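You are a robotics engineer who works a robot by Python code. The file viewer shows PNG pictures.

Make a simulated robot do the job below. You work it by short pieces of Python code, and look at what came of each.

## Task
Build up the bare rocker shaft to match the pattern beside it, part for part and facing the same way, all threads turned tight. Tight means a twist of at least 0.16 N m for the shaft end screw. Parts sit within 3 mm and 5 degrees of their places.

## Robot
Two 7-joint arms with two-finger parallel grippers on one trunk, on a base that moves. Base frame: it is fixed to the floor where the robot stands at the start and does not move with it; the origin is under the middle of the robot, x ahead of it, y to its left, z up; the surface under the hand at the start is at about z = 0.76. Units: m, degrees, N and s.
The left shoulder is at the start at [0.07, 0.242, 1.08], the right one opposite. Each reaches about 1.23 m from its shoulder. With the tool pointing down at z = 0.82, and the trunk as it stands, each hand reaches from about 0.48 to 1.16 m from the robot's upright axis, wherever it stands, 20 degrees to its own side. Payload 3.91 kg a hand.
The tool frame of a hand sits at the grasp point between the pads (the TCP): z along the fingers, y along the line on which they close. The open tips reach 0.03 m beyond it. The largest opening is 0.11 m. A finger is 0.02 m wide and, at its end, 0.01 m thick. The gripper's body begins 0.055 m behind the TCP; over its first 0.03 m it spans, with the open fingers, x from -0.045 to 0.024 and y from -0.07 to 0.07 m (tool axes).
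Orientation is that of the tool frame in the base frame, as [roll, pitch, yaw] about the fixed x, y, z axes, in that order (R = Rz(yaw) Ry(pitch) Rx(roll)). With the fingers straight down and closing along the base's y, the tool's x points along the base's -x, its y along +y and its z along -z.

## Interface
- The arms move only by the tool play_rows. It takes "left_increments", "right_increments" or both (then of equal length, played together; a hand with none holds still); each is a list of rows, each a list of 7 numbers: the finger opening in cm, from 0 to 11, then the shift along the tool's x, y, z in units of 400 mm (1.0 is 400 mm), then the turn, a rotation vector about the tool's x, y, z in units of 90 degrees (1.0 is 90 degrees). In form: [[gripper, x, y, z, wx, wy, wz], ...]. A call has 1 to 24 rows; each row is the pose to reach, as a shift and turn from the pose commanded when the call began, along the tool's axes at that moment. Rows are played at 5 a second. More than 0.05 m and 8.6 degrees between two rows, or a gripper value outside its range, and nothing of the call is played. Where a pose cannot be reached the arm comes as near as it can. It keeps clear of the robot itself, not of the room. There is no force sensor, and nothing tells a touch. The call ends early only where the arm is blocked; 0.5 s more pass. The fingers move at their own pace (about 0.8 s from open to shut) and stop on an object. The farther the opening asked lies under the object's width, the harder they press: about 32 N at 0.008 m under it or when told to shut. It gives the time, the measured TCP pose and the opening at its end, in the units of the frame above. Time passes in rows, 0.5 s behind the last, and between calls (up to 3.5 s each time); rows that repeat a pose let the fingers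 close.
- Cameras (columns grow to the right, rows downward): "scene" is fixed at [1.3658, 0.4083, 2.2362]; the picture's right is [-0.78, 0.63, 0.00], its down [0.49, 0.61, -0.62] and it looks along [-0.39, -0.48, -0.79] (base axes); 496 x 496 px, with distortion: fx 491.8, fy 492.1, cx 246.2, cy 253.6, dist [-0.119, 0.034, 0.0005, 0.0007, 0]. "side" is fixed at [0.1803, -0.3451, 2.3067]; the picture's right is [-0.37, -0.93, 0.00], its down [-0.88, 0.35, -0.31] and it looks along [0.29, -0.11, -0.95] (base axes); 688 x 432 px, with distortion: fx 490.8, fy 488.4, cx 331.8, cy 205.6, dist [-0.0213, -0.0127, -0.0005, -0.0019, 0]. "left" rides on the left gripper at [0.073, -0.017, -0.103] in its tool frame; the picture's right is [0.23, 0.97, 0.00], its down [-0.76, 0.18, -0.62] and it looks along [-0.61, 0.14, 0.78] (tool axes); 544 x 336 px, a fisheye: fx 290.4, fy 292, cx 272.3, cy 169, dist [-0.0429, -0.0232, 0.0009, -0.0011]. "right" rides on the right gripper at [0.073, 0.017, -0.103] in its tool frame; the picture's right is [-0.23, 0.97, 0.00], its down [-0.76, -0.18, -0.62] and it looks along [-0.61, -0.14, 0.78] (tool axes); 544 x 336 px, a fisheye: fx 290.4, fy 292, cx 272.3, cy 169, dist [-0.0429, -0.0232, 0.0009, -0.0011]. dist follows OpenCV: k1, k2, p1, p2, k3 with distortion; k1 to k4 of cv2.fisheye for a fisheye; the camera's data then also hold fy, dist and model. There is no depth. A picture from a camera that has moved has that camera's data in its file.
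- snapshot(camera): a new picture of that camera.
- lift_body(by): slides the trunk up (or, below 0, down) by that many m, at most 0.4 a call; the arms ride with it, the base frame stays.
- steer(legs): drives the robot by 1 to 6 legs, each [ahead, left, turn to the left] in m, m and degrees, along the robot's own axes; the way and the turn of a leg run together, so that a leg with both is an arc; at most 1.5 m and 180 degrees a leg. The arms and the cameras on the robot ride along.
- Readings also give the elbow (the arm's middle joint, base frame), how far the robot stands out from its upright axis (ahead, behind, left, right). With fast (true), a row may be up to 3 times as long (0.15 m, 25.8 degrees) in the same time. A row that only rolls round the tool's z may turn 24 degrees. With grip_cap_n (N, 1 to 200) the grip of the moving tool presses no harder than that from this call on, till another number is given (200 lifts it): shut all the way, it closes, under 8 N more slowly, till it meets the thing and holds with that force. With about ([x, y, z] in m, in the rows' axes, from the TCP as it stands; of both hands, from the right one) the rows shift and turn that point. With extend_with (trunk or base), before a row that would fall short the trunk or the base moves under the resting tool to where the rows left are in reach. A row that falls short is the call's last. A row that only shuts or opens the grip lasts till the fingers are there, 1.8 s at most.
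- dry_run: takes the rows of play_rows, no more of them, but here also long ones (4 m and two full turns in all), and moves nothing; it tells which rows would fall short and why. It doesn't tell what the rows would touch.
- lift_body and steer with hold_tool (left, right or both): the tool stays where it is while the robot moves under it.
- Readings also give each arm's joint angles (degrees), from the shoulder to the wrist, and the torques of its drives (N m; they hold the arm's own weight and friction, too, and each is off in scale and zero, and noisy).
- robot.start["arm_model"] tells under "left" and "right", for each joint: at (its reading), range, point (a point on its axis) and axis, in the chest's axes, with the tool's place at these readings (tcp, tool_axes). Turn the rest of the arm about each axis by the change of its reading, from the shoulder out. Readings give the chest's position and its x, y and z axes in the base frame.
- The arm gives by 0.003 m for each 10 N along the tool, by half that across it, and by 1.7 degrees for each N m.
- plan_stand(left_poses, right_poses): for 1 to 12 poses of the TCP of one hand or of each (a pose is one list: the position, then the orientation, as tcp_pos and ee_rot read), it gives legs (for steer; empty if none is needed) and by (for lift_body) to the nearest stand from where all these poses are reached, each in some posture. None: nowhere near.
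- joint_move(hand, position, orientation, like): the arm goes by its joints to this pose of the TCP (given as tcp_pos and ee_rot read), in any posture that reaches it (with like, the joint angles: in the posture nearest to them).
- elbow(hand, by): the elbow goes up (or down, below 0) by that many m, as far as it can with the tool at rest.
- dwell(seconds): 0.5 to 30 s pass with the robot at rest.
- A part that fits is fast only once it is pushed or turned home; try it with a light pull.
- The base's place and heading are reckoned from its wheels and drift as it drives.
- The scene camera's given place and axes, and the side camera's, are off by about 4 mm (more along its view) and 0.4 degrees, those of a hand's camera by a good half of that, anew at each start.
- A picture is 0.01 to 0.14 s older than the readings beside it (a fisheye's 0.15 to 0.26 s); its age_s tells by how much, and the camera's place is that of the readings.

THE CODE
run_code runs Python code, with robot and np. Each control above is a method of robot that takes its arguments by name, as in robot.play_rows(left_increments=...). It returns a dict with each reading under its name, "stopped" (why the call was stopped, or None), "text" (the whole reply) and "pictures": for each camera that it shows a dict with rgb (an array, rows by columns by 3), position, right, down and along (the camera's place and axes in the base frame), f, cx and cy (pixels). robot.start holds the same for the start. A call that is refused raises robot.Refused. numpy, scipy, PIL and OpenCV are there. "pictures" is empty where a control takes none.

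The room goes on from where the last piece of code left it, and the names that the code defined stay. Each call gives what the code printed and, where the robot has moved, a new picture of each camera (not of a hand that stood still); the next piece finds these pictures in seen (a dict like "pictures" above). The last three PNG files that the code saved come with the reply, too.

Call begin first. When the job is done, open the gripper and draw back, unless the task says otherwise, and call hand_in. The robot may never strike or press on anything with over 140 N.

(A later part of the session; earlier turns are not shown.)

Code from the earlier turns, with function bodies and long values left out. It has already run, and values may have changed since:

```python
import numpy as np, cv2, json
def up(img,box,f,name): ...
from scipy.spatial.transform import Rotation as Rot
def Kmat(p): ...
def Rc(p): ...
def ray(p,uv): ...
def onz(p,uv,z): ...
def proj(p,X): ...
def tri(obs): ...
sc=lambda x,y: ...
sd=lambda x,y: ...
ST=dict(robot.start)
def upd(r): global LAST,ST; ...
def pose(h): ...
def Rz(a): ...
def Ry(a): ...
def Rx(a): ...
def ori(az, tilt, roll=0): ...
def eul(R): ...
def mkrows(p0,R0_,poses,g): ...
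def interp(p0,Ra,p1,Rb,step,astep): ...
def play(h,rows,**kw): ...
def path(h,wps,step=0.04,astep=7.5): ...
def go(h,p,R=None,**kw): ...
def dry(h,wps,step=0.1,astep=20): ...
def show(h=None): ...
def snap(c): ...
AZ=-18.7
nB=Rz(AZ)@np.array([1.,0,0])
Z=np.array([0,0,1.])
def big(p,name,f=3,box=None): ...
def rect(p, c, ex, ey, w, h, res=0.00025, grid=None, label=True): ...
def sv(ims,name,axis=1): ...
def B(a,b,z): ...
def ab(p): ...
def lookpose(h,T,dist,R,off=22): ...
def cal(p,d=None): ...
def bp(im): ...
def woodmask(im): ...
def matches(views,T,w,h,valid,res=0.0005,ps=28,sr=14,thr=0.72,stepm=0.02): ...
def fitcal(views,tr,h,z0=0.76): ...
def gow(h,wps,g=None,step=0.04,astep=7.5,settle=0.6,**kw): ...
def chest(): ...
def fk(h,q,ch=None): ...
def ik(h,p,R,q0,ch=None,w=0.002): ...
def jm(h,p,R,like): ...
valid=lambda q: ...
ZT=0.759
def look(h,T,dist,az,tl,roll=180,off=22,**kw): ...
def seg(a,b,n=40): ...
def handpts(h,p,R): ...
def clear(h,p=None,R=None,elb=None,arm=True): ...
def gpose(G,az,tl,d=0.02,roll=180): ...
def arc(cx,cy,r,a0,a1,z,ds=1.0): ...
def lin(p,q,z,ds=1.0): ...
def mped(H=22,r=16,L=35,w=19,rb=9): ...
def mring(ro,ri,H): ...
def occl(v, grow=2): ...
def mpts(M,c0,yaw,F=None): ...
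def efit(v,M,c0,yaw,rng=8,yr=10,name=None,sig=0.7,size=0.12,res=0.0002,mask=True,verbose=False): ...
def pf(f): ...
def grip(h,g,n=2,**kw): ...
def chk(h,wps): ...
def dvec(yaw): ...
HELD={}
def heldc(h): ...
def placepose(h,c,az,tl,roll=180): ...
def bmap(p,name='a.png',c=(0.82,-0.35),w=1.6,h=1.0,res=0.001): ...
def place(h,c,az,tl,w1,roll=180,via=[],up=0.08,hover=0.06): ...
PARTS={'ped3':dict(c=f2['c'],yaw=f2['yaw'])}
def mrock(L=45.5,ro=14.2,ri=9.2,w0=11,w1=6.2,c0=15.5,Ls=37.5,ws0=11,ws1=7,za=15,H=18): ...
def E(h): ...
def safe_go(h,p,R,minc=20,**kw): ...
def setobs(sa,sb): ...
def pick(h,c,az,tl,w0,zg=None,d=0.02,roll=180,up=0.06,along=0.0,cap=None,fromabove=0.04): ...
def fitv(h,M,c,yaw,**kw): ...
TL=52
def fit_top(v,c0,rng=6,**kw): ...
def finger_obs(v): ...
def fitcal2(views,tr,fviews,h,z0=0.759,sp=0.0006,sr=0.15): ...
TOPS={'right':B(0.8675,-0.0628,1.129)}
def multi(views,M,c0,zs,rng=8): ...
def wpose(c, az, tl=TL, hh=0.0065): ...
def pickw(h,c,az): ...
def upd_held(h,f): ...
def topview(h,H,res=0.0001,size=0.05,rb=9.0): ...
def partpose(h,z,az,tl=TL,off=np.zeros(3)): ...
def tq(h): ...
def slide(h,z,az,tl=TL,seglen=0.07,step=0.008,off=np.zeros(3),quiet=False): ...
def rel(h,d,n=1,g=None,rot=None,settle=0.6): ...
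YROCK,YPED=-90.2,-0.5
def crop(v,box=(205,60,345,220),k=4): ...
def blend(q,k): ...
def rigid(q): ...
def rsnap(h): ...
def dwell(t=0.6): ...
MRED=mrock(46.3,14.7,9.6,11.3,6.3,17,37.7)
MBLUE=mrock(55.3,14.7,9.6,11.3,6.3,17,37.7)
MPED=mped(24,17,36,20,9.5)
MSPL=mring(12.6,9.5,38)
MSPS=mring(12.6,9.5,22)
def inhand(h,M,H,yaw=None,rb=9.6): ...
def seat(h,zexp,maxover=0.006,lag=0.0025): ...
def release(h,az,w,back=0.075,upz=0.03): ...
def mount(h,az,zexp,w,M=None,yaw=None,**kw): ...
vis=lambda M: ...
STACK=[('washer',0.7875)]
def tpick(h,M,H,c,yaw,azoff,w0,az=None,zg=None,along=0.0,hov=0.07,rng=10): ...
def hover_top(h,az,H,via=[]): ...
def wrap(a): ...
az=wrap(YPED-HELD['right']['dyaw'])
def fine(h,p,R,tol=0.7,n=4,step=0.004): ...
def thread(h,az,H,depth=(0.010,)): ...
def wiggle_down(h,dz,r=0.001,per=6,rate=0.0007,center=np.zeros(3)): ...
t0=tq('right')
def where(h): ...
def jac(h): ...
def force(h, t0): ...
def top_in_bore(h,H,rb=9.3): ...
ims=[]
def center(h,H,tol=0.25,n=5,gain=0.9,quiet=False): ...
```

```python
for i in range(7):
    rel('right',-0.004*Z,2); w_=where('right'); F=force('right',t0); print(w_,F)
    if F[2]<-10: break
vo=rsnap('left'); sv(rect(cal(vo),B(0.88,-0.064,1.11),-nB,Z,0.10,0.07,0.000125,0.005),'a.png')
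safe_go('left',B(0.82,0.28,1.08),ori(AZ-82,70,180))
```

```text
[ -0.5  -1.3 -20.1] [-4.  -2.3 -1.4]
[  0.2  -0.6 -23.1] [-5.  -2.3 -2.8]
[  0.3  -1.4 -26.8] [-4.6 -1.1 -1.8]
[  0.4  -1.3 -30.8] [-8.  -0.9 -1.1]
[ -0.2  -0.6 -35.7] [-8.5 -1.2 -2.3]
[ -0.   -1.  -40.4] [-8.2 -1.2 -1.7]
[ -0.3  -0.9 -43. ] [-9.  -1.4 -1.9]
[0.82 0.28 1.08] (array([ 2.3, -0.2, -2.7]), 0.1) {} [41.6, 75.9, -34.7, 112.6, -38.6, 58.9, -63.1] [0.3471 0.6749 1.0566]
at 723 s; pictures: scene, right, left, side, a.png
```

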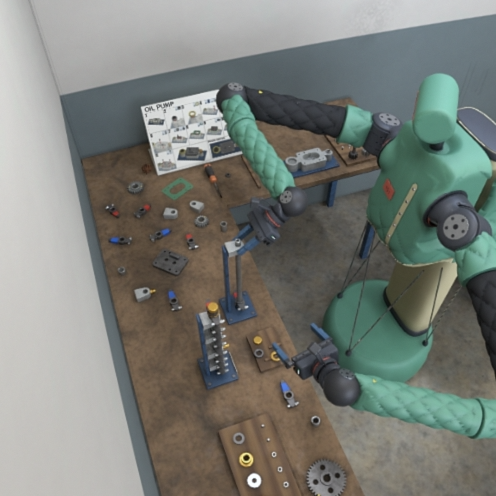

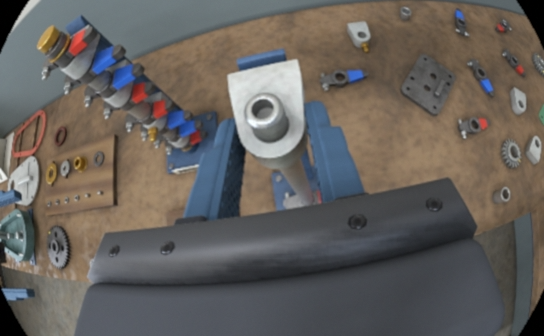

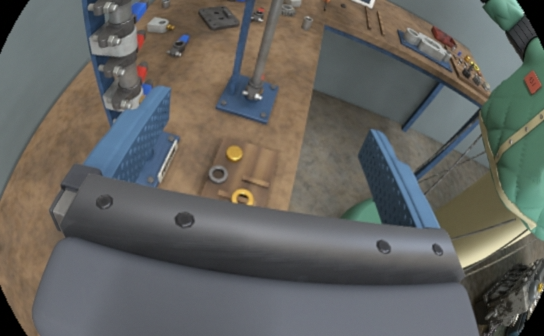

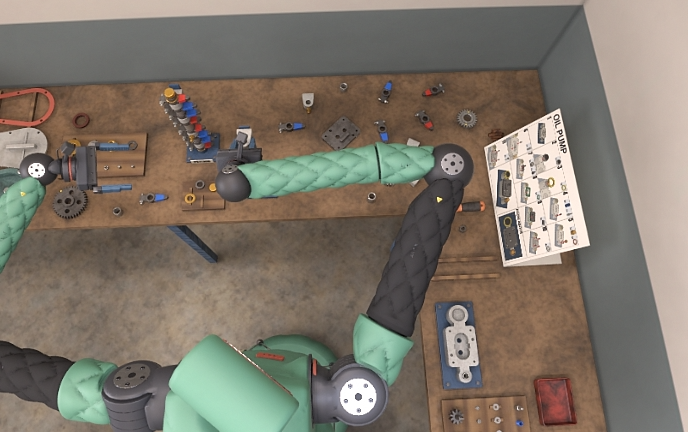

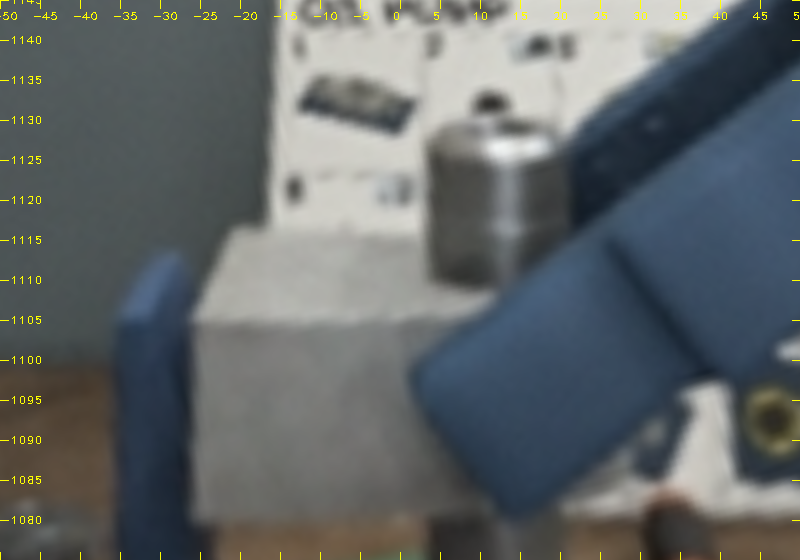

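```python
def mount(h,az,zexp,w,M=None,yaw=None,off=np.zeros(3),**kw):
    slide(h,zexp+0.007,az,off=off); z=seat(h,zexp); va=rsnap(h); v0=release(h,az,w,**kw); T=TOPS[h]
    dwell(.5); v=rsnap(h); f=None
    if M is not None:
        f=efit(v,M,np.array([T[0],T[1],z]),yaw,rng=3,yr=6); print('mounted',pf(f)); f['va']=va; f['v0']=v0; f['v']=v
    return z,v,f
OFF0=B(-0.0003,-0.001,0)
z,v,f=mount('right',az,0.8085,4.8,vis(MPED),0,off=OFF0); STACK.append(('ped',z))
sv([f['im'],cv2.resize(v['rgb'][0:150,190:370],(720,600),interpolation=cv2.INTER_CUBIC)],'a.png')
```

```text
[(np.float64(1.019), [0.6, -0.4, -1.2], 0.59), (np.float64(0.951), [-1.1, 0.8, -0.1], 0.46), (np.float64(0.883), [0.0, -1.3, 1.7], 0.26), (np.float64(0.816), [-1.0, 0.6, 0.1], 0.32)] {'shaft': 33, 'bar': 74, 'bench': 85} [85.4, 27.2, -108.1, 121.7, -156.5, 86.7, 106.3] [ 0.7065 -0.545   1.1025]
seat [(813.1, -0.1, -0.0), (812.0, 0.8, -0.1), (811.1, 1.9, -0.4), (810.5, 3.3, -3.3)]
mounted ab [ 0.8667 -0.0645  0.8105] yaw -3.4 s 0.75 vis 1.00
at 744 s; pictures: scene, right, side, a.png
```

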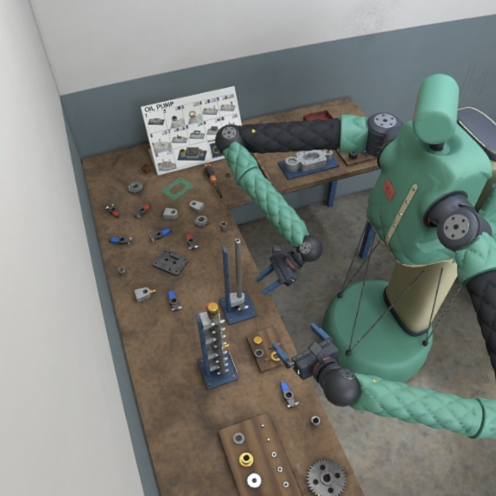

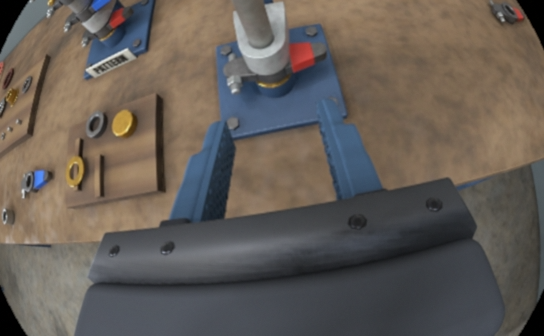

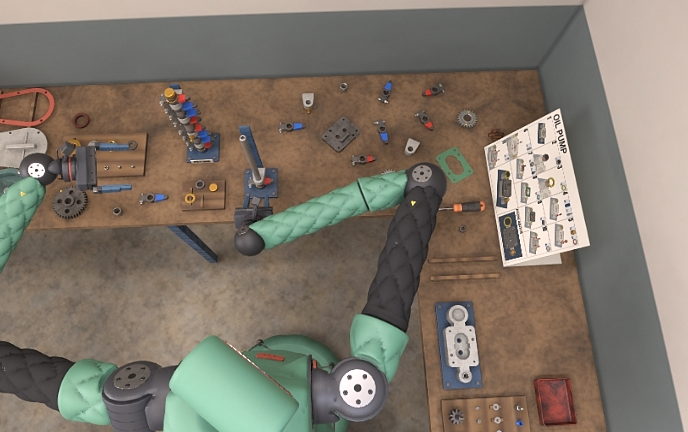

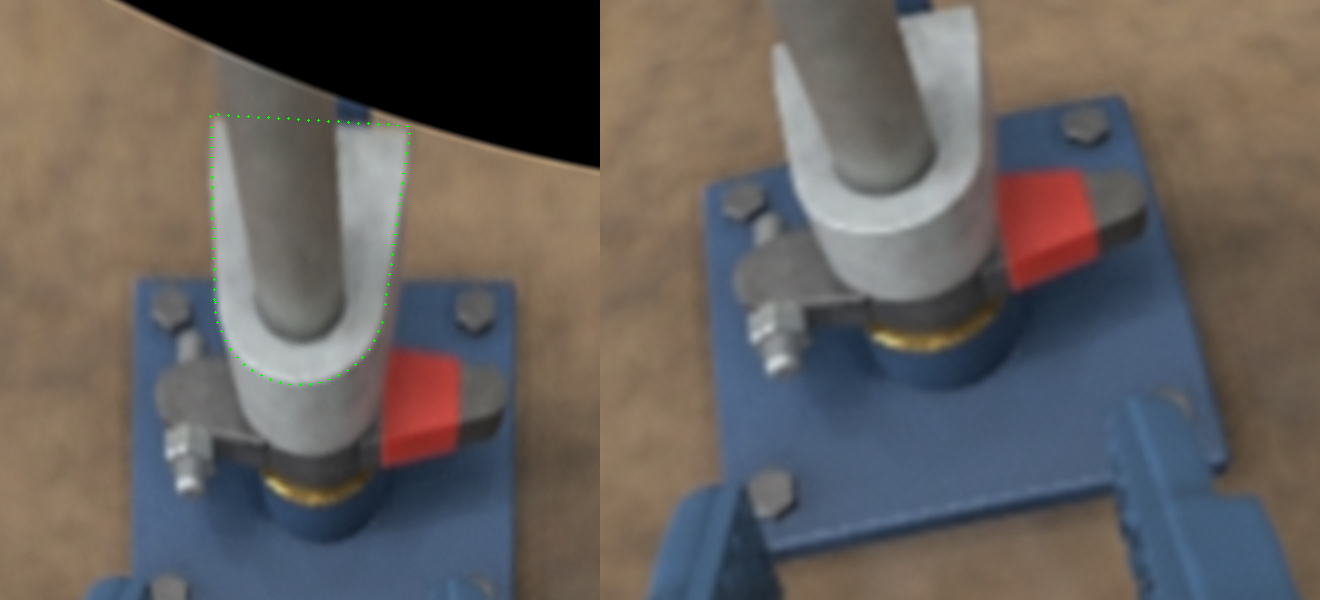

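```python
def thread2(h,H,goal=15,docenter=True):
    T=TOPS[h][2]; w=where(h); t0=tq(h)
    rel(h,(-7-w[2])/1000*Z,5); w=where(h); F=force(h,t0)
    if w[2]>-4.2: rel(h,0.01*Z,3); print(w,F); raise RuntimeError('did not go on')
    if docenter: center(h,H,tol=0.35,n=4,quiet=True)
    tries=0; offs=[]; log=[]
    while True:
        zb=where(h)[2]; rel(h,-0.003*Z,2,settle=0.5); w=where(h); F=force(h,t0); log.append((float(w[2]),float(F[2])))
        if w[2]<-goal+1 and F[2]>-8: offs.append(w[:2]); break
        if F[2]<-6:
            tries+=1; rel(h,0.005*Z,2)
            if tries>5: print(log); raise RuntimeError('stuck at seam')
            if docenter: center(h,H,tol=0.25,n=5,quiet=True)
            if tries>1 or not docenter: a=tries*2.4; rel(h,B(np.cos(a),np.sin(a),0)*0.0006,1)
        elif docenter and w[2]>-11.5: center(h,H,tol=0.35,n=3,quiet=True)
    v,im=topview(h,H,rb=9.6); offs.append(where(h)[:2]); o=np.mean(offs,0)
    print('threaded',log,'tries',tries,'off',o); return B(o[0],o[1],0)/1000*0.7,im
def pastbar(h):
    t0=tq(h); log=[]
    while True:
        rel(h,-0.005*Z,2,settle=0.5); w=where(h); F=force(h,t0); log.append((float(w[2]),float(F[2])))
        if F[2]<-10: rel(h,0.005*Z,2); print(log); raise RuntimeError('bar')
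        if w[2]<-38: break
    print('bar',log)
def quietgo(h,wps):
    for p,R in wps:
        chk(h,[(p,R)]); c=clear(h,p,R)
        if min([v for k,v in c.items() if k!='bench']+[999])<15: print(ab(p),c); raise RuntimeError('clear')
        go(h,p,R); c=clear(h); e=E(h)
        if min(list(c.values())+[999])<25 or e[2]<0.93: print('near',ab(p),c,e)
def do_rocker(h,name,M,via0,via1,zexp,side=180,c=None,yaw=None,rng=10):
    quietgo(h,via0)
    f,g=tpick(h,M,18,PARTS[name]['c'] if c is None else c,PARTS[name]['yaw'] if yaw is None else yaw,side,4.6,rng=rng)
    az=wrap(YROCK-HELD[h]['dyaw']); quietgo(h,via1)
    v,im=hover_top(h,az,18); off,im2=thread2(h,18)
    z,v,f2=mount(h,az,zexp,3.6,vis(M),-90,off=off); STACK.append((name,z))
    sv([cv2.resize(i,(450,450)) for i in (f['im'],g['im'],im2,f2['im'])],'a.png'); return f2
def safe_go(h,p,R,minc=20,**kw):
    chk(h,[(p,R)]); c=clear(h,p,R)
    if min([v for k,v in c.items() if k!='bench']+[999])<minc: print('too close',c); raise RuntimeError('clear')
    e=go(h,p,R,**kw); c=clear(h)
    if min(list(c.values())+[999])<30 or E(h)[2]<0.95 or abs(ST[h+'_joint angles'][5])<15: print('note',ab(p),c,ST[h+'_joint angles'],E(h))
O=lambda az,tl=TL: ori(AZ+az,tl,180)
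f2=do_rocker('right','blue1',MBLUE,[(B(0.78,-0.22,0.93),O(20)),(B(0.92,-0.28,0.93),O(75))],[(B(0.95,-0.23,1.0),O(90))],0.8335)
```

```text
fit ab [ 1.0797 -0.1633  0.759 ] yaw -89.5 s 0.78 vis 0.87 moved [2.1 1.  0. ]
pick err (array([-0.1, -1.8, -1.8]), 0.35) {'bench': 27} width 0.0294
inhand s 0.96 moved [ 0.2 -0.3  0. ] yaw -90.0 s 0.62 off [0.1 0.3 0. ] dyaw 179.8
top (array([-0.2, -0.6, -0.1]), 0.43, 2)
threaded [(-10.9, 0.5), (-12.2, 0.6), (-16.8, 0.1)] tries 0 off [ 0.45 -0.35]
[(np.float64(1.045), [0.0, -1.0, 0.2], 0.24), (np.float64(0.977), [0.6, 0.3, 0.5], 0.2), (np.float64(0.909), [0.3, -0.2, -0.9], 0.44), (np.float64(0.84), [0.3, -1.6, 0.3], 0.23)] {'shaft': 32, 'bar': 28} [92.5, 40.6, -110.7, 108.6, -54.8, 26.9, -50.6] [ 0.6487 -0.6527  1.1574]
seat [(838.6, -0.7, -0.2), (837.0, -0.3, -0.1), (834.3, -1.0, 1.0), (834.2, 0.9, -1.0), (834.3, 3.0, -6.0)]
mounted ab [ 0.8685 -0.0639  0.8343] yaw -89.7 s 0.60 vis 1.00
at 801 s; pictures: scene, right, side, a.png
```

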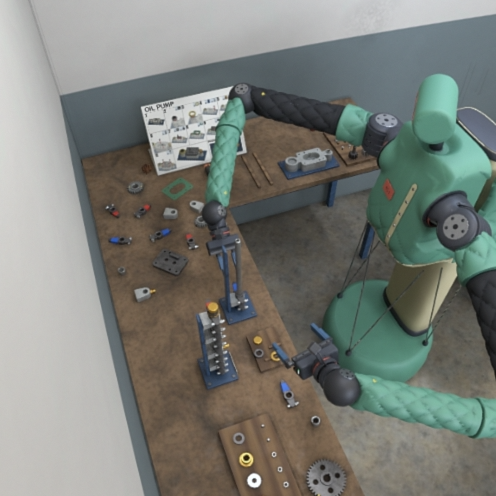

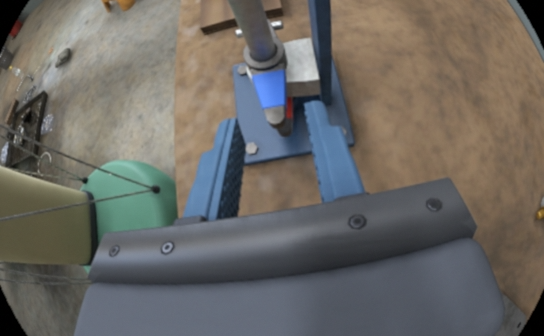

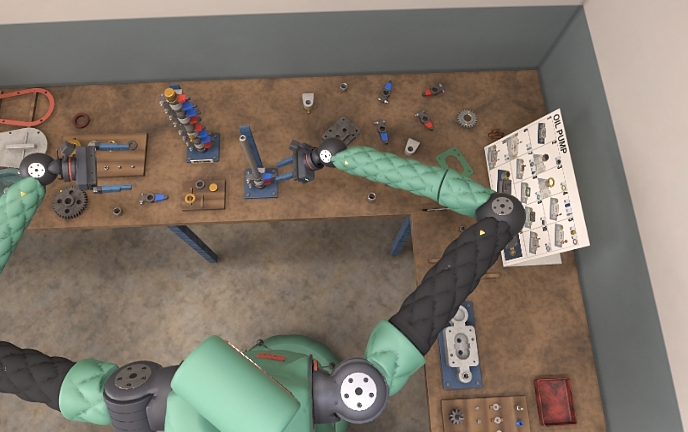

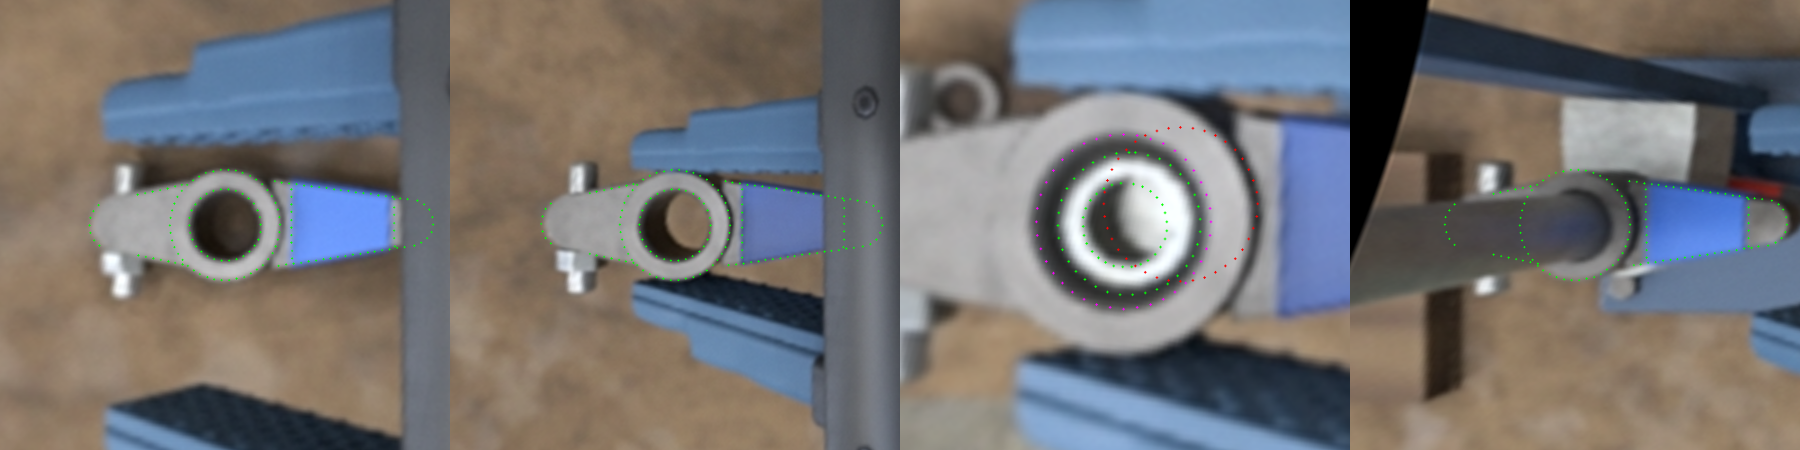

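```python
def do_spacer(h,name,M,H,c,azp,azm,via0,via1,zexp,zg=None,rng=10):
    quietgo(h,via0)
    f,g=tpick(h,M,H,c,0,0,4.4,az=azp,zg=zg,rng=rng); quietgo(h,via1)
    v,im=hover_top(h,azm,H); off,im2=thread2(h,H,docenter=H<30)
    z,v,_=mount(h,azm,zexp,3.6,off=off); STACK.append((name,z))
    sv([cv2.resize(i,(450,450)) for i in (f['im'],g['im'],im2,v['rgb'][0:170,185:355])],'a.png')
do_spacer('right','spA',MSPS,22,B(1.226,-0.358,ZT),15,45,[(B(0.90,-0.27,0.93),O(70)),(B(1.08,-0.37,0.92),O(25))],[(B(1.05,-0.35,0.95),O(25)),(B(0.85,-0.26,1.10),O(45))],0.8523)
```

```text
fit ab [ 1.2281 -0.3629  0.759 ] yaw 0.0 s 0.91 vis 1.00 moved [ 2.1 -4.9  0. ]
pick err (array([-0.7, -1.3, -1.1]), 0.14) {'wallA': 70, 'bench': 28} width 0.0244
inhand s 0.75 moved [-0.4 -0.1  0. ]
top (array([-0.3,  0.4,  0.9]), 0.11, 1)
threaded [(-8.8, 0.5), (-11.5, -0.7), (-15.9, -0.6)] tries 0 off [-0.05 -0.6 ]
[(np.float64(1.05), [1.4, -0.3, 1.0], 0.22), (np.float64(0.986), [0.7, -0.7, 0.9], 0.38), (np.float64(0.923), [0.3, 0.2, -0.4], 0.39), (np.float64(0.859), [0.4, -1.0, 0.1], 0.28)] {'shaft': 31, 'bar': 55} [93.3, 40.1, -110.8, 123.3, -149.8, 39.8, 69.7] [ 0.6492 -0.652   1.1616]
seat [(857.8, 0.0, -0.3), (855.5, -0.2, 0.3), (853.6, -0.1, 0.4), (852.1, 0.4, 0.2), (850.6, 0.8, -0.2), (850.5, 2.8, -4.0)]
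at 861 s; pictures: scene, right, side, a.png
```

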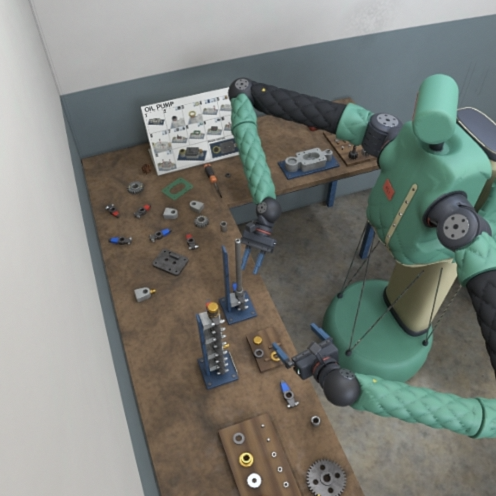

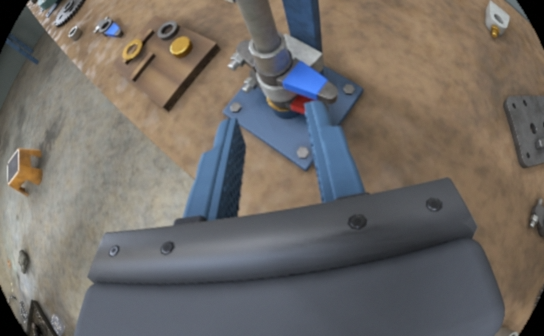

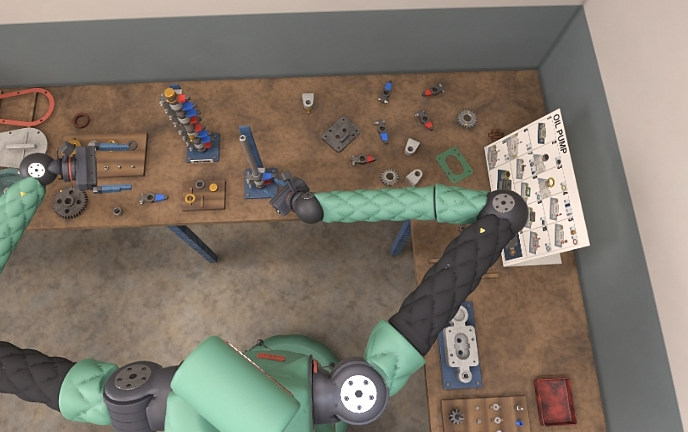

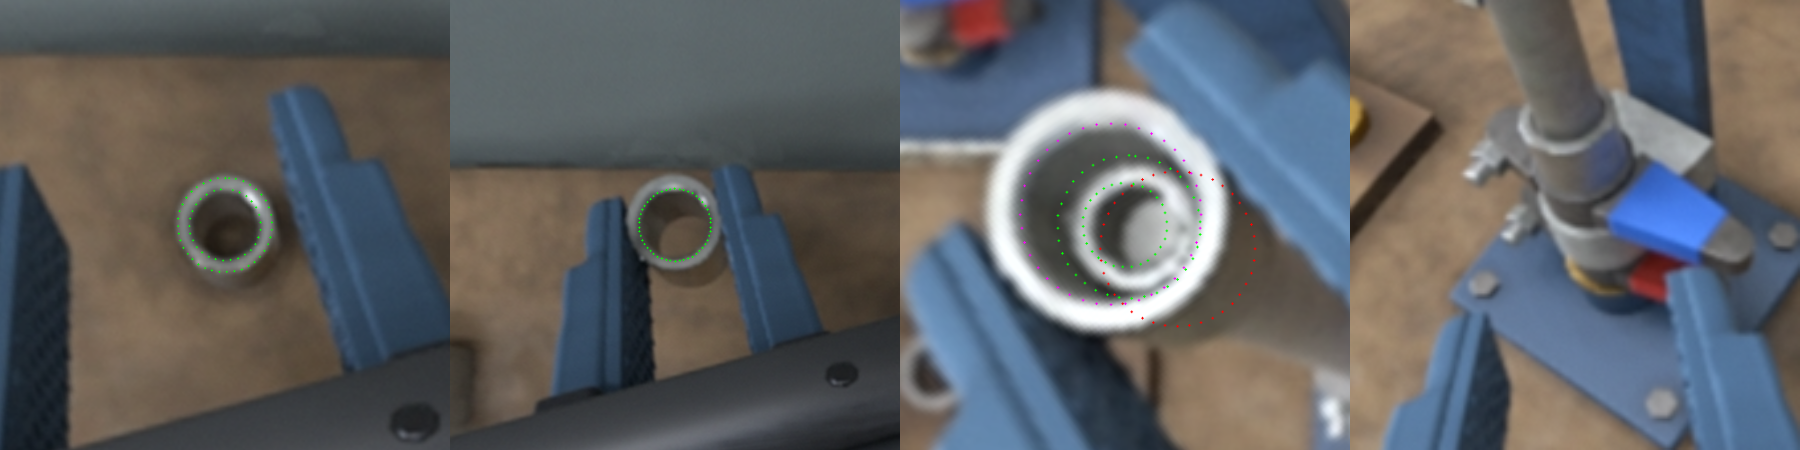

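```python
f2=do_rocker('right','blue3',MBLUE,[(B(0.80,-0.25,0.97),O(40)),(B(0.98,-0.46,0.93),O(10))],[(B(0.98,-0.42,0.95),O(30)),(B(0.90,-0.27,1.05),O(85))],0.8735,c=B(1.053,-0.484,ZT),yaw=-174,rng=12)
```

```text
fit ab [ 1.0548 -0.4872  0.759 ] yaw -169.6 s 0.65 vis 0.87 moved [ 1.8 -3.2  0. ]
pick err (array([ 0.7, -0.7,  2.1]), 0.33) {'bench': 31} width 0.0293
inhand s 0.80 moved [-1.3 -0.6  0. ] yaw -170.2 s 0.48 off [ 0.8 -0.   0. ] dyaw 179.6
top (array([-0.3, -0.5,  0.2]), 0.39, 1)
threaded [(-8.7, -0.9), (-10.8, -2.9), (-15.4, -0.6)] tries 0 off [ 1.3  -0.35]
[(np.float64(1.056), [-1.1, 0.2, 0.1], 0.3), (np.float64(0.997), [0.2, 0.4, -0.9], 0.14), (np.float64(0.939), [-1.3, 0.7, 1.8], 0.24), (np.float64(0.881), [-0.3, -0.4, -2.3], 0.22)] {'shaft': 28, 'bar': 24} [92.7, 41.4, -106.8, 109.5, -56.5, 30.3, -47.3] [ 0.6447 -0.6617  1.1608]
seat [(877.5, 0.9, -0.2), (876.1, 1.5, 0.4), (875.2, 2.7, -1.4), (875.2, 4.6, -5.1)]
mounted ab [ 0.8683 -0.0642  0.8752] yaw -89.2 s 0.59 vis 1.00
at 922 s; pictures: scene, right, side, a.png
```

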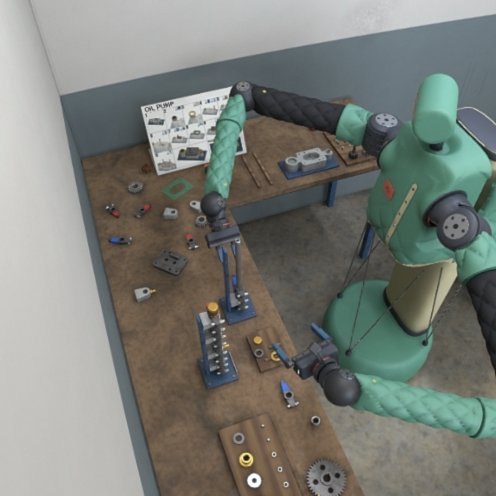

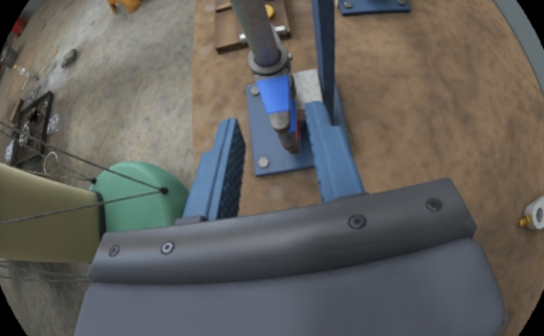

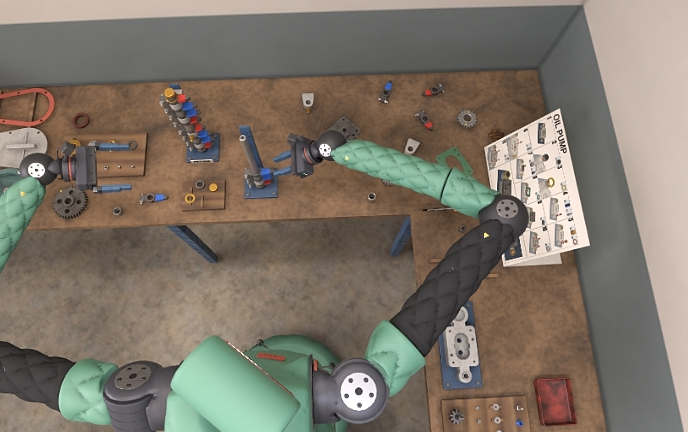

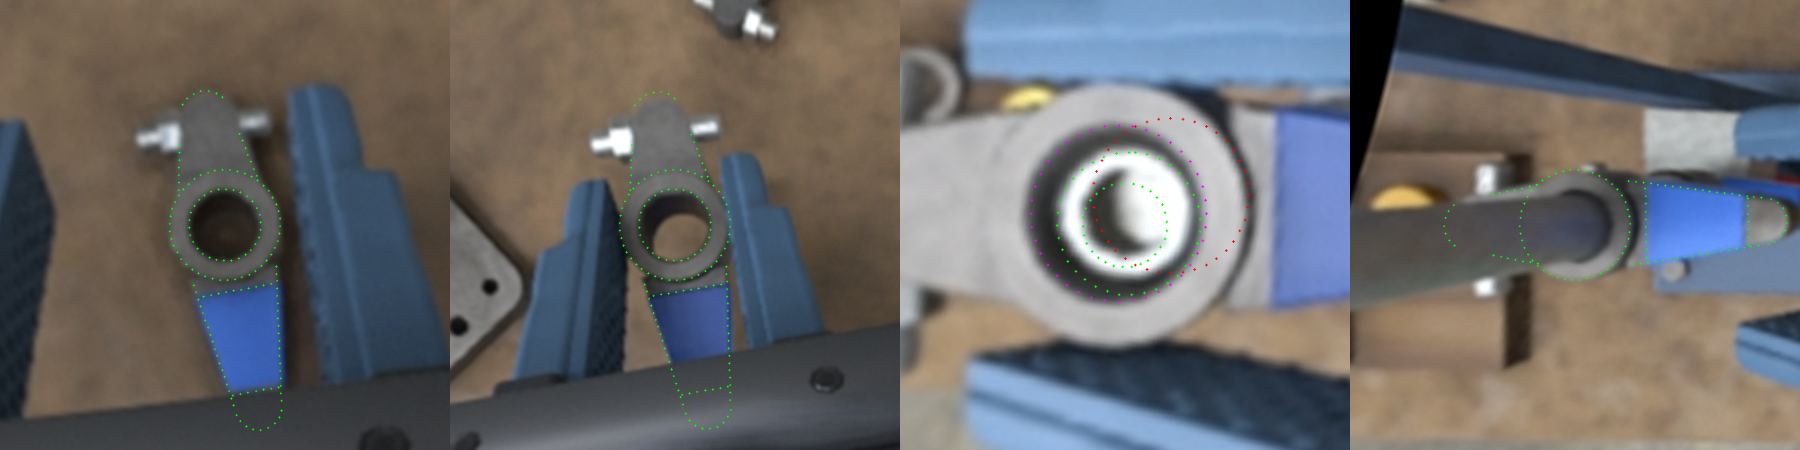

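```python
def do_ped(h,name,c,yaw,via0,via1,zexp):
    quietgo(h,via0)
    f,g=tpick(h,MPED,24,c,yaw,0,5.4,along=-0.002)
    az=wrap(YPED-HELD[h]['dyaw']); quietgo(h,via1)
    v,im=hover_top(h,az,24); off,im2=thread2(h,24); pastbar(h)
    z,v,f2=mount(h,az,zexp,4.8,vis(MPED),0,off=off); STACK.append((name,z))
    sv([cv2.resize(i,(450,450)) for i in (f['im'],g['im'],im2,f2['im'])],'a.png'); return f2
f2=do_ped('right','ped2',PARTS['ped2']['c'],0,[(B(0.92,-0.28,0.97),O(70)),(B(1.08,-0.27,0.92),O(15))],[(B(1.05,-0.28,0.97),O(10)),(B(0.83,-0.25,1.12),O(10))],0.8925)
```

```text
fit ab [ 1.1661 -0.2344  0.759 ] yaw 0.5 s 0.95 vis 1.00 moved [ 2.  -1.3  0. ]
pick err (array([1.5, 0.5, 0.5]), 0.21) {'bench': 30} width 0.0357
inhand s 0.89 moved [0.4 0.1 0. ] yaw 0.3 s 0.79 off [-0.1 -0.   0. ] dyaw 0.0
top (array([ 0.8,  0.1, -1. ]), 0.5, 4)
threaded [(-8.5, 1.0), (-13.1, 0.5), (-15.2, 1.1)] tries 0 off [-0.15  0.2 ]
bar [(-20.5, -0.6), (-25.2, -1.4), (-30.2, -0.9), (-35.6, 0.4), (-38.7, -1.8)]
[(np.float64(1.027), [0.3, -2.0, -1.7], 0.12), (np.float64(0.963), [0.3, -0.1, 1.0], 0.35), (np.float64(0.9), [1.4, -0.2, -0.7], 0.24)] {'shaft': 29, 'bar': 70} [95.7, 26.9, -108.6, 124.2, -147.0, 86.1, 107.2] [ 0.7119 -0.5452  1.1903]
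seat [(896.8, -0.1, -0.6), (895.5, 0.6, -0.4), (894.1, 1.1, -0.7), (891.7, 0.8, -1.7), (891.6, 2.6, -4.0)]
mounted ab [ 0.867  -0.0642  0.8916] yaw -0.6 s 0.76 vis 1.00
at 991 s; pictures: scene, right, side, a.png
```

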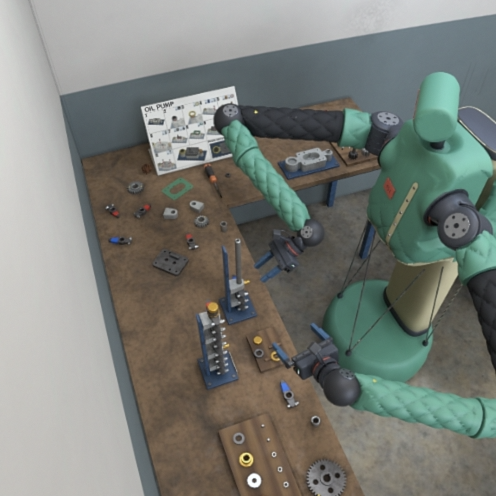

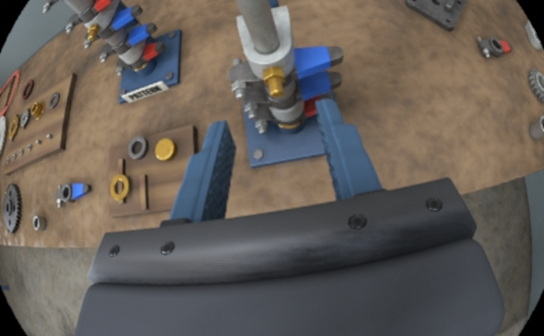

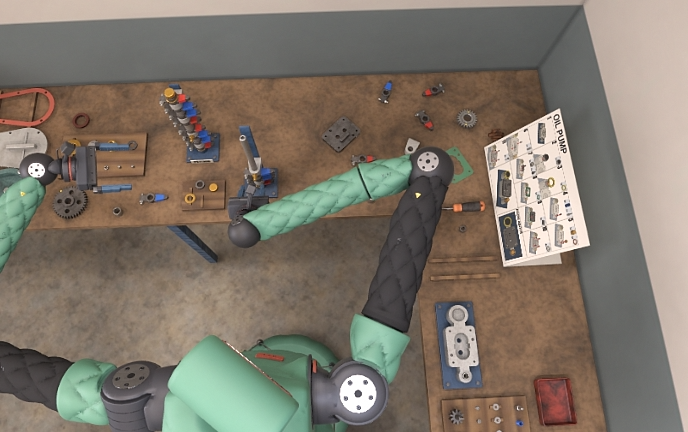

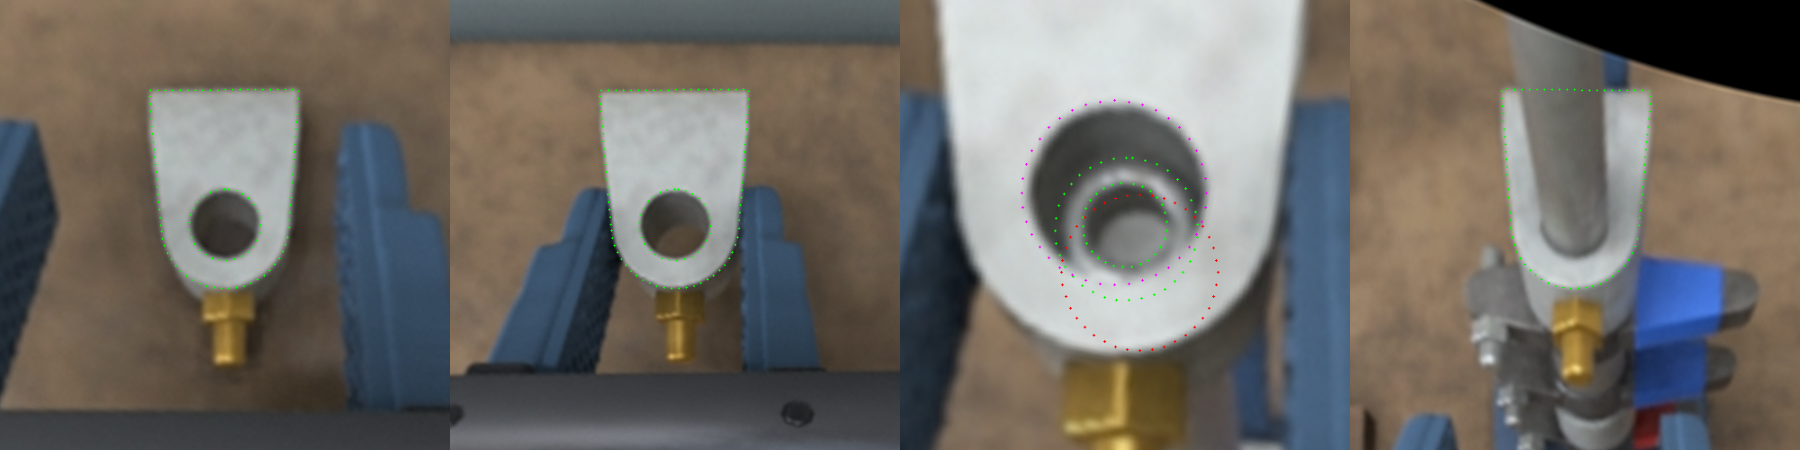

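```python
f2=do_rocker('right','redS',MRED,[(B(0.76,-0.20,0.98),O(15)),(B(0.90,-0.42,0.95),O(80))],[(B(0.90,-0.32,1.02),O(90))],0.916)
```

```text
fit ab [ 0.9445 -0.4088  0.759 ] yaw -89.4 s 0.83 vis 0.95 moved [ 0.2 -0.1  0. ]
pick err (array([-0.6, -0.9, -0.2]), 0.25) {'bench': 29} width 0.0292
inhand s 0.97 moved [ 0.4 -0.4  0. ] yaw -90.2 s 0.62 off [0.1 0.3 0. ] dyaw 179.2
top (array([ 0.4, -0.3,  1.1]), 0.13, 1)
threaded [(-9.2, -0.4), (-11.5, -4.8), (-15.6, 0.0)] tries 0 off [ 0.05 -0.1 ]
[(np.float64(1.05), [-0.6, -0.2, -1.2], 0.22), (np.float64(0.987), [-0.3, -0.5, 0.8], 0.22), (np.float64(0.923), [0.2, 0.2, -0.8], 0.37)] {'shaft': 30, 'bar': 25} [98.4, 41.3, -109.6, 110.2, -50.9, 30.6, -49.1] [ 0.6398 -0.6614  1.2078]
seat [(920.3, 0.7, -0.4), (919.3, 1.7, -0.6), (917.5, 1.9, -0.5), (917.2, 3.6, -2.8)]
mounted ab [ 0.8684 -0.0655  0.9172] yaw -89.4 s 0.61 vis 1.00
at 1045 s; pictures: scene, right, side, a.png
```

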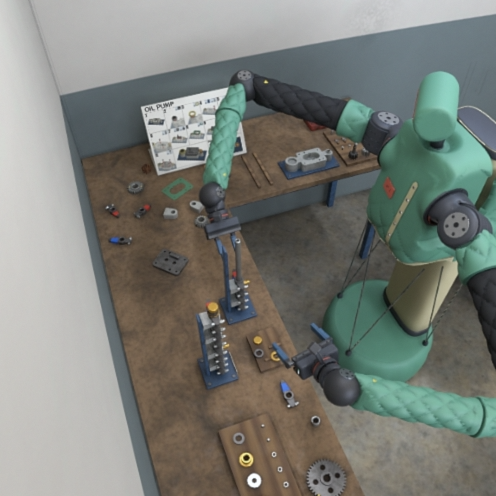

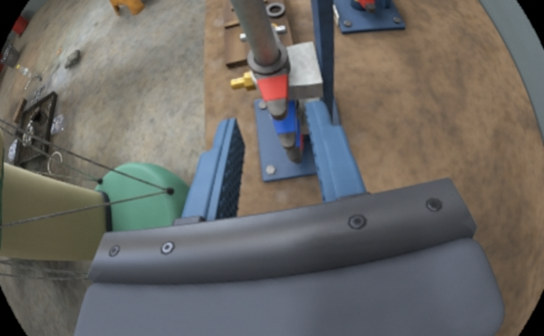

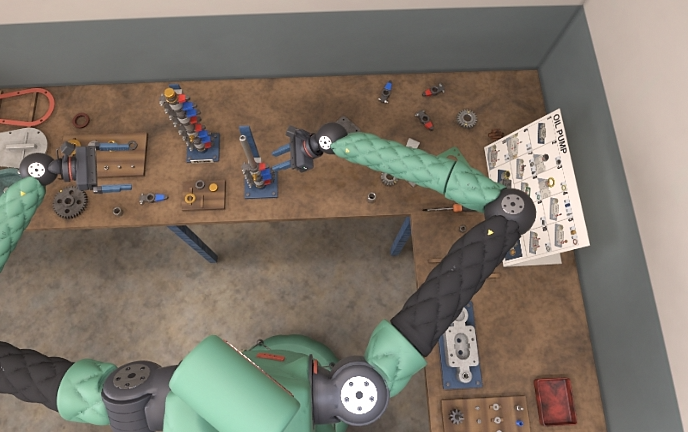

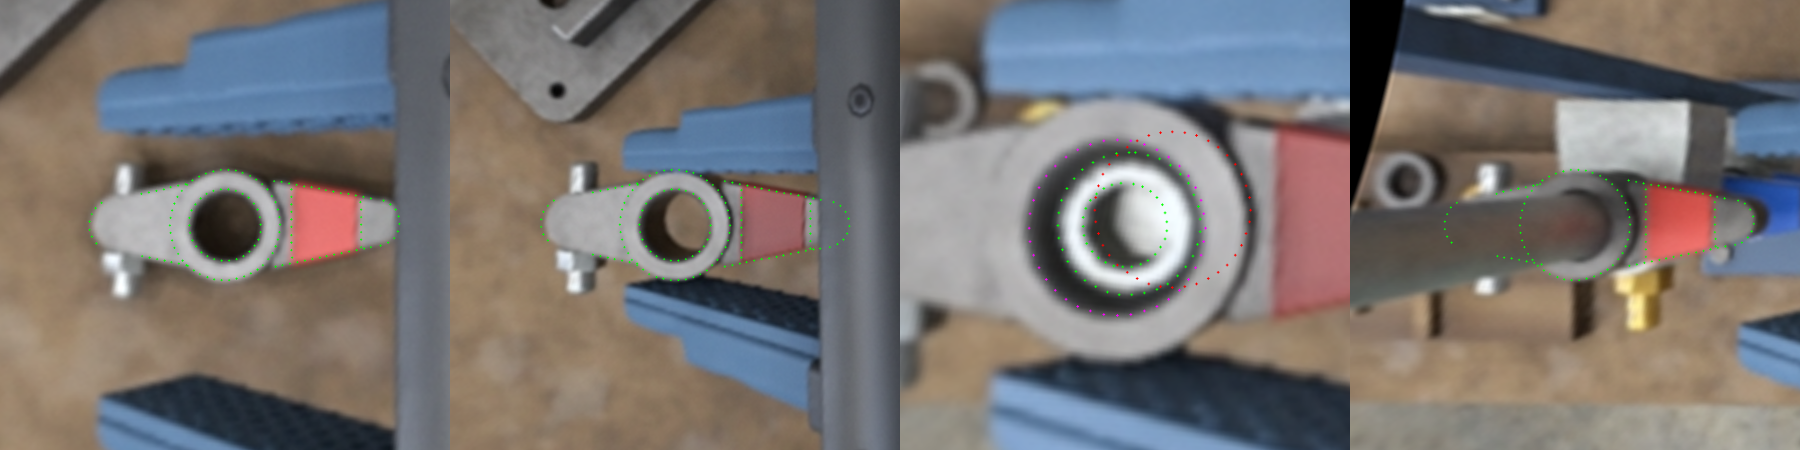

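```python
print([(n,round(float(z),4)) for n,z in STACK])
```

```text
[('washer', 0.7875), ('red', 0.7908), ('ped', 0.8105), ('blue1', 0.8343), ('spA', 0.8505), ('blue3', 0.8752), ('ped2', 0.8916), ('redS', 0.9172)]
at 1045 s; pictures: none, as the robot has not moved
```

```python
do_spacer('right','spS',MSPL,38,PARTS['spS']['c'],80,45,[(B(0.84,-0.32,0.97),O(85))],[(B(0.80,-0.32,1.05),O(60))],0.934,zg=0.022)
```

```text
fit ab [ 0.8013 -0.4288  0.759 ] yaw 0.0 s 0.99 vis 1.00 moved [1.3 0.7 0. ]
pick err (array([ 0.8, -0.1, -1.1]), 0.43) {'bench': 34} width 0.0251
inhand s 0.83 moved [ 0.1 -1.9  0. ]
top (array([-1.8,  0.1, -0.6]), 0.26, 4)
[-1.2 -0.6 -4. ] [-2.8 -2.3 -5.4]
Traceback (most recent call last):
  File "code83", line 2, in <module>
    do_spacer('right','spS',MSPL,38,PARTS['spS']['c'],80,45,[(B(0.84,-0.32,0.97),O(85))],[(B(0.80,-0.32,1.05),O(60))],0.934,zg=0.022)
    ~~~~~~~~~^^^^^^^^^^^^^^^^^^^^^^^^^^^^^^^^^^^^^^^^^^^^^^^^^^^^^^^^^^^^^^^^^^^^^^^^^^^^^^^^^^^^^^^^^^^^^^^^^^^^^^^^^^^^^^^^^^^^^^^^
  File "code78", line 5, in do_spacer
    v,im=hover_top(h,azm,H); off,im2=thread2(h,H,docenter=H<30)
                                     ~~~~~~~^^^^^^^^^^^^^^^^^^^
  File "code77", line 5, in thread2
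    if w[2]>-4.2: rel(h,0.01*Z,3); print(w,F); raise RuntimeError('did not go on')
                                               ^^^^^^^^^^^^^^^^^^^^^^^^^^^^^^^^^^^
RuntimeError: did not go on
at 1074 s; pictures: scene, right, side
```

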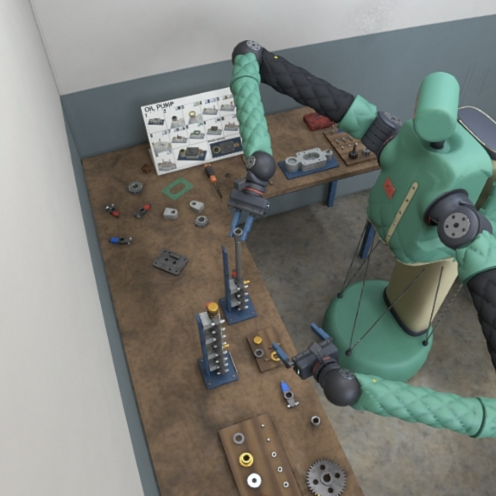

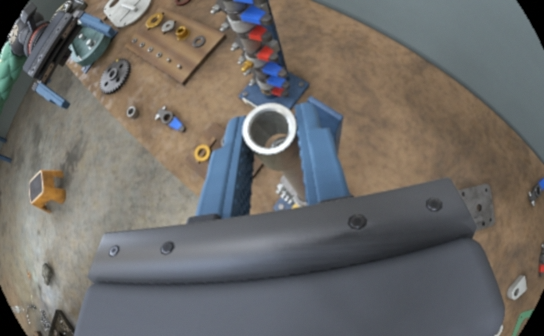

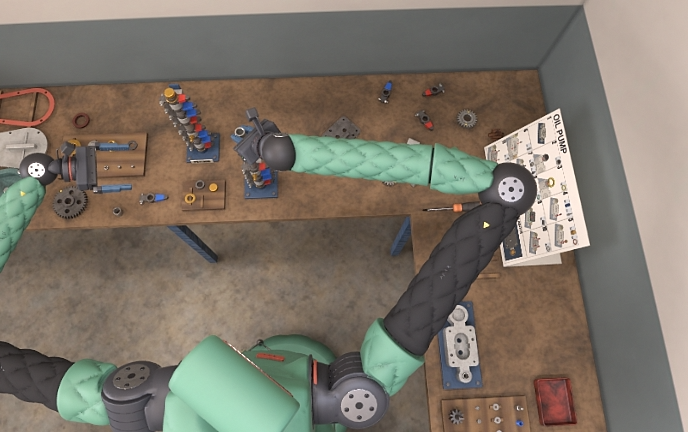

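```python
Ro=ori(AZ-85,100,180); po=lookpose('left',B(0.87,-0.064,1.14),0.24,Ro,22)
safe_go('left',po,Ro); dwell(.5); vo=rsnap('left')
v,im=topview('right',38,size=0.06,rb=9.6); print(where('right'),HELD['right']['c'])
for H in (36,38,40):
    for r_ in (9.3,9.8): 
        g=efit(v,mring(12.6,r_,H),heldc('right'),0,yr=0,rng=4,sig=0.5); print(H,r_,round(g['s'],2),np.round(ab(g['c']-heldc('right'))*1000,1))
sv([im,rect(cal(vo),B(0.8677,-0.064,1.145),-nB,Z,0.075,0.075,0.000125,0.005)],'a.png')
```

```text
note [0.8617 0.0556 1.1357] {'pattern': 76, 'bench': 93} [43.4, 50.0, -35.0, 115.5, -36.2, 38.8, -63.5] [0.4942 0.5581 0.9124]
[-1.8 -0.2  3.1] [-0.018   0.0005  0.0312]
36 9.3 0.73 [-0.   0.7  0. ]
36 9.8 0.71 [-0.2  0.9  0. ]
38 9.3 0.72 [-0.5  0.1  0. ]
38 9.8 0.69 [-0.7  0.3  0. ]
40 9.3 0.7 [-0.7 -0.8  0. ]
40 9.8 0.66 [-1.  -0.4  0. ]
at 1078 s; pictures: scene, left, side, a.png
```

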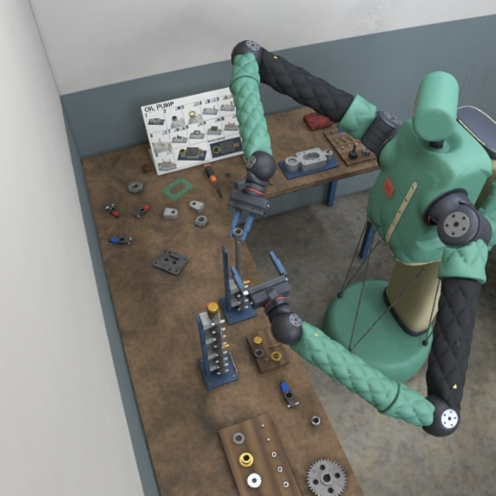

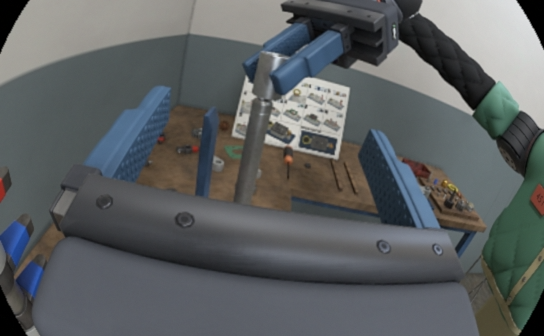

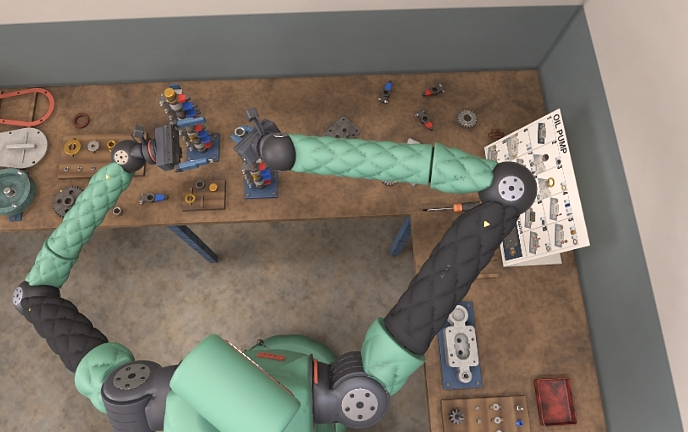

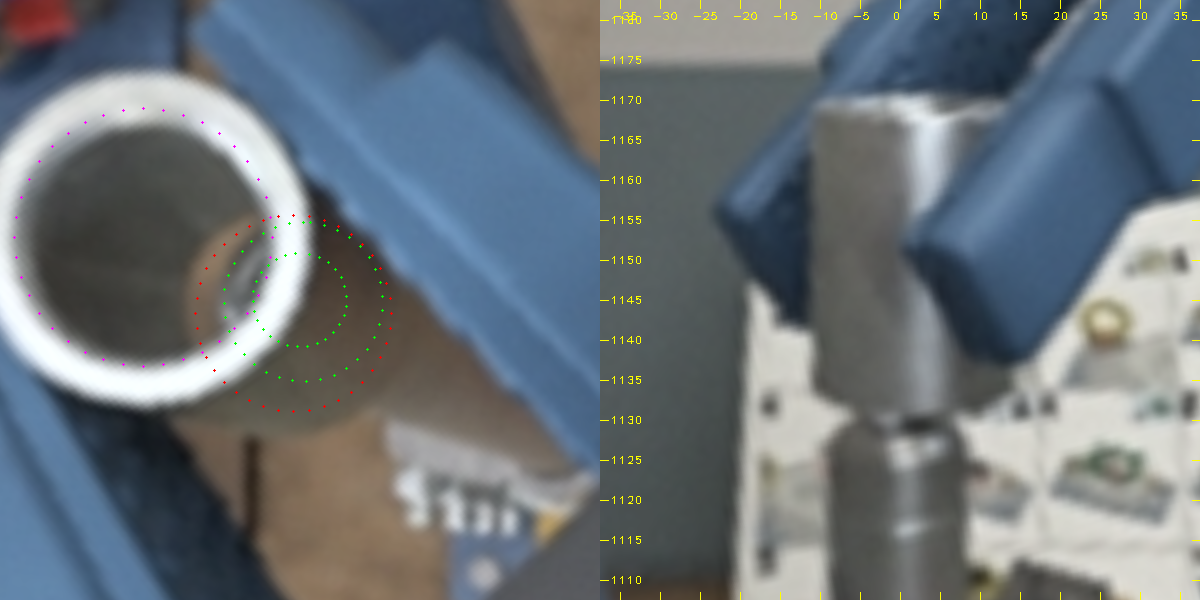

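```python
g=efit(v,mring(12.6,9.3,38),heldc('right'),0,yr=0,rng=4,sig=0.5); g['v']=v; upd_held('right',g)
p,R=partpose('right',1.1295+0.003,45,off=B(0,-0.0004,0)); print(fine('right',p,R,tol=0.5,n=6))
vo=rsnap('left'); im1=rect(cal(vo),B(0.8677,-0.064,1.135),-nB,Z,0.05,0.05,0.000125,0.005)
off,im2=thread2('right',38,docenter=False)
sv([im1,cv2.resize(im2,(400,400))],'a.png')
safe_go('left',B(0.82,0.28,1.08),O(-82,70))
z,v,_=mount('right',45,0.934,3.6,off=off); STACK.append(('spS',z))
```

```text
(array([-0.4,  0.7,  1.4]), 0.25, 6)
threaded [(-10.8, 0.6), (-13.3, 1.5), (-17.2, 0.0)] tries 0 off [-0.9  -0.75]
[(np.float64(1.056), [0.6, 0.1, -1.1], 0.13), (np.float64(0.999), [-0.4, 0.2, 0.0], 0.19), (np.float64(0.941), [-0.7, -0.0, 1.0], 0.43)] {'shaft': 28, 'bar': 52} [100.6, 40.4, -109.2, 124.8, -138.7, 40.8, 65.7] [ 0.6464 -0.6543  1.2234]
seat [(939.1, -0.8, -0.3), (937.3, -0.7, -0.1), (936.3, 0.3, -0.0), (933.5, -0.5, 0.9), (933.6, 1.6, -2.8), (933.6, 3.6, -4.3)]
at 1113 s; pictures: scene, right, left, side, a.png
```

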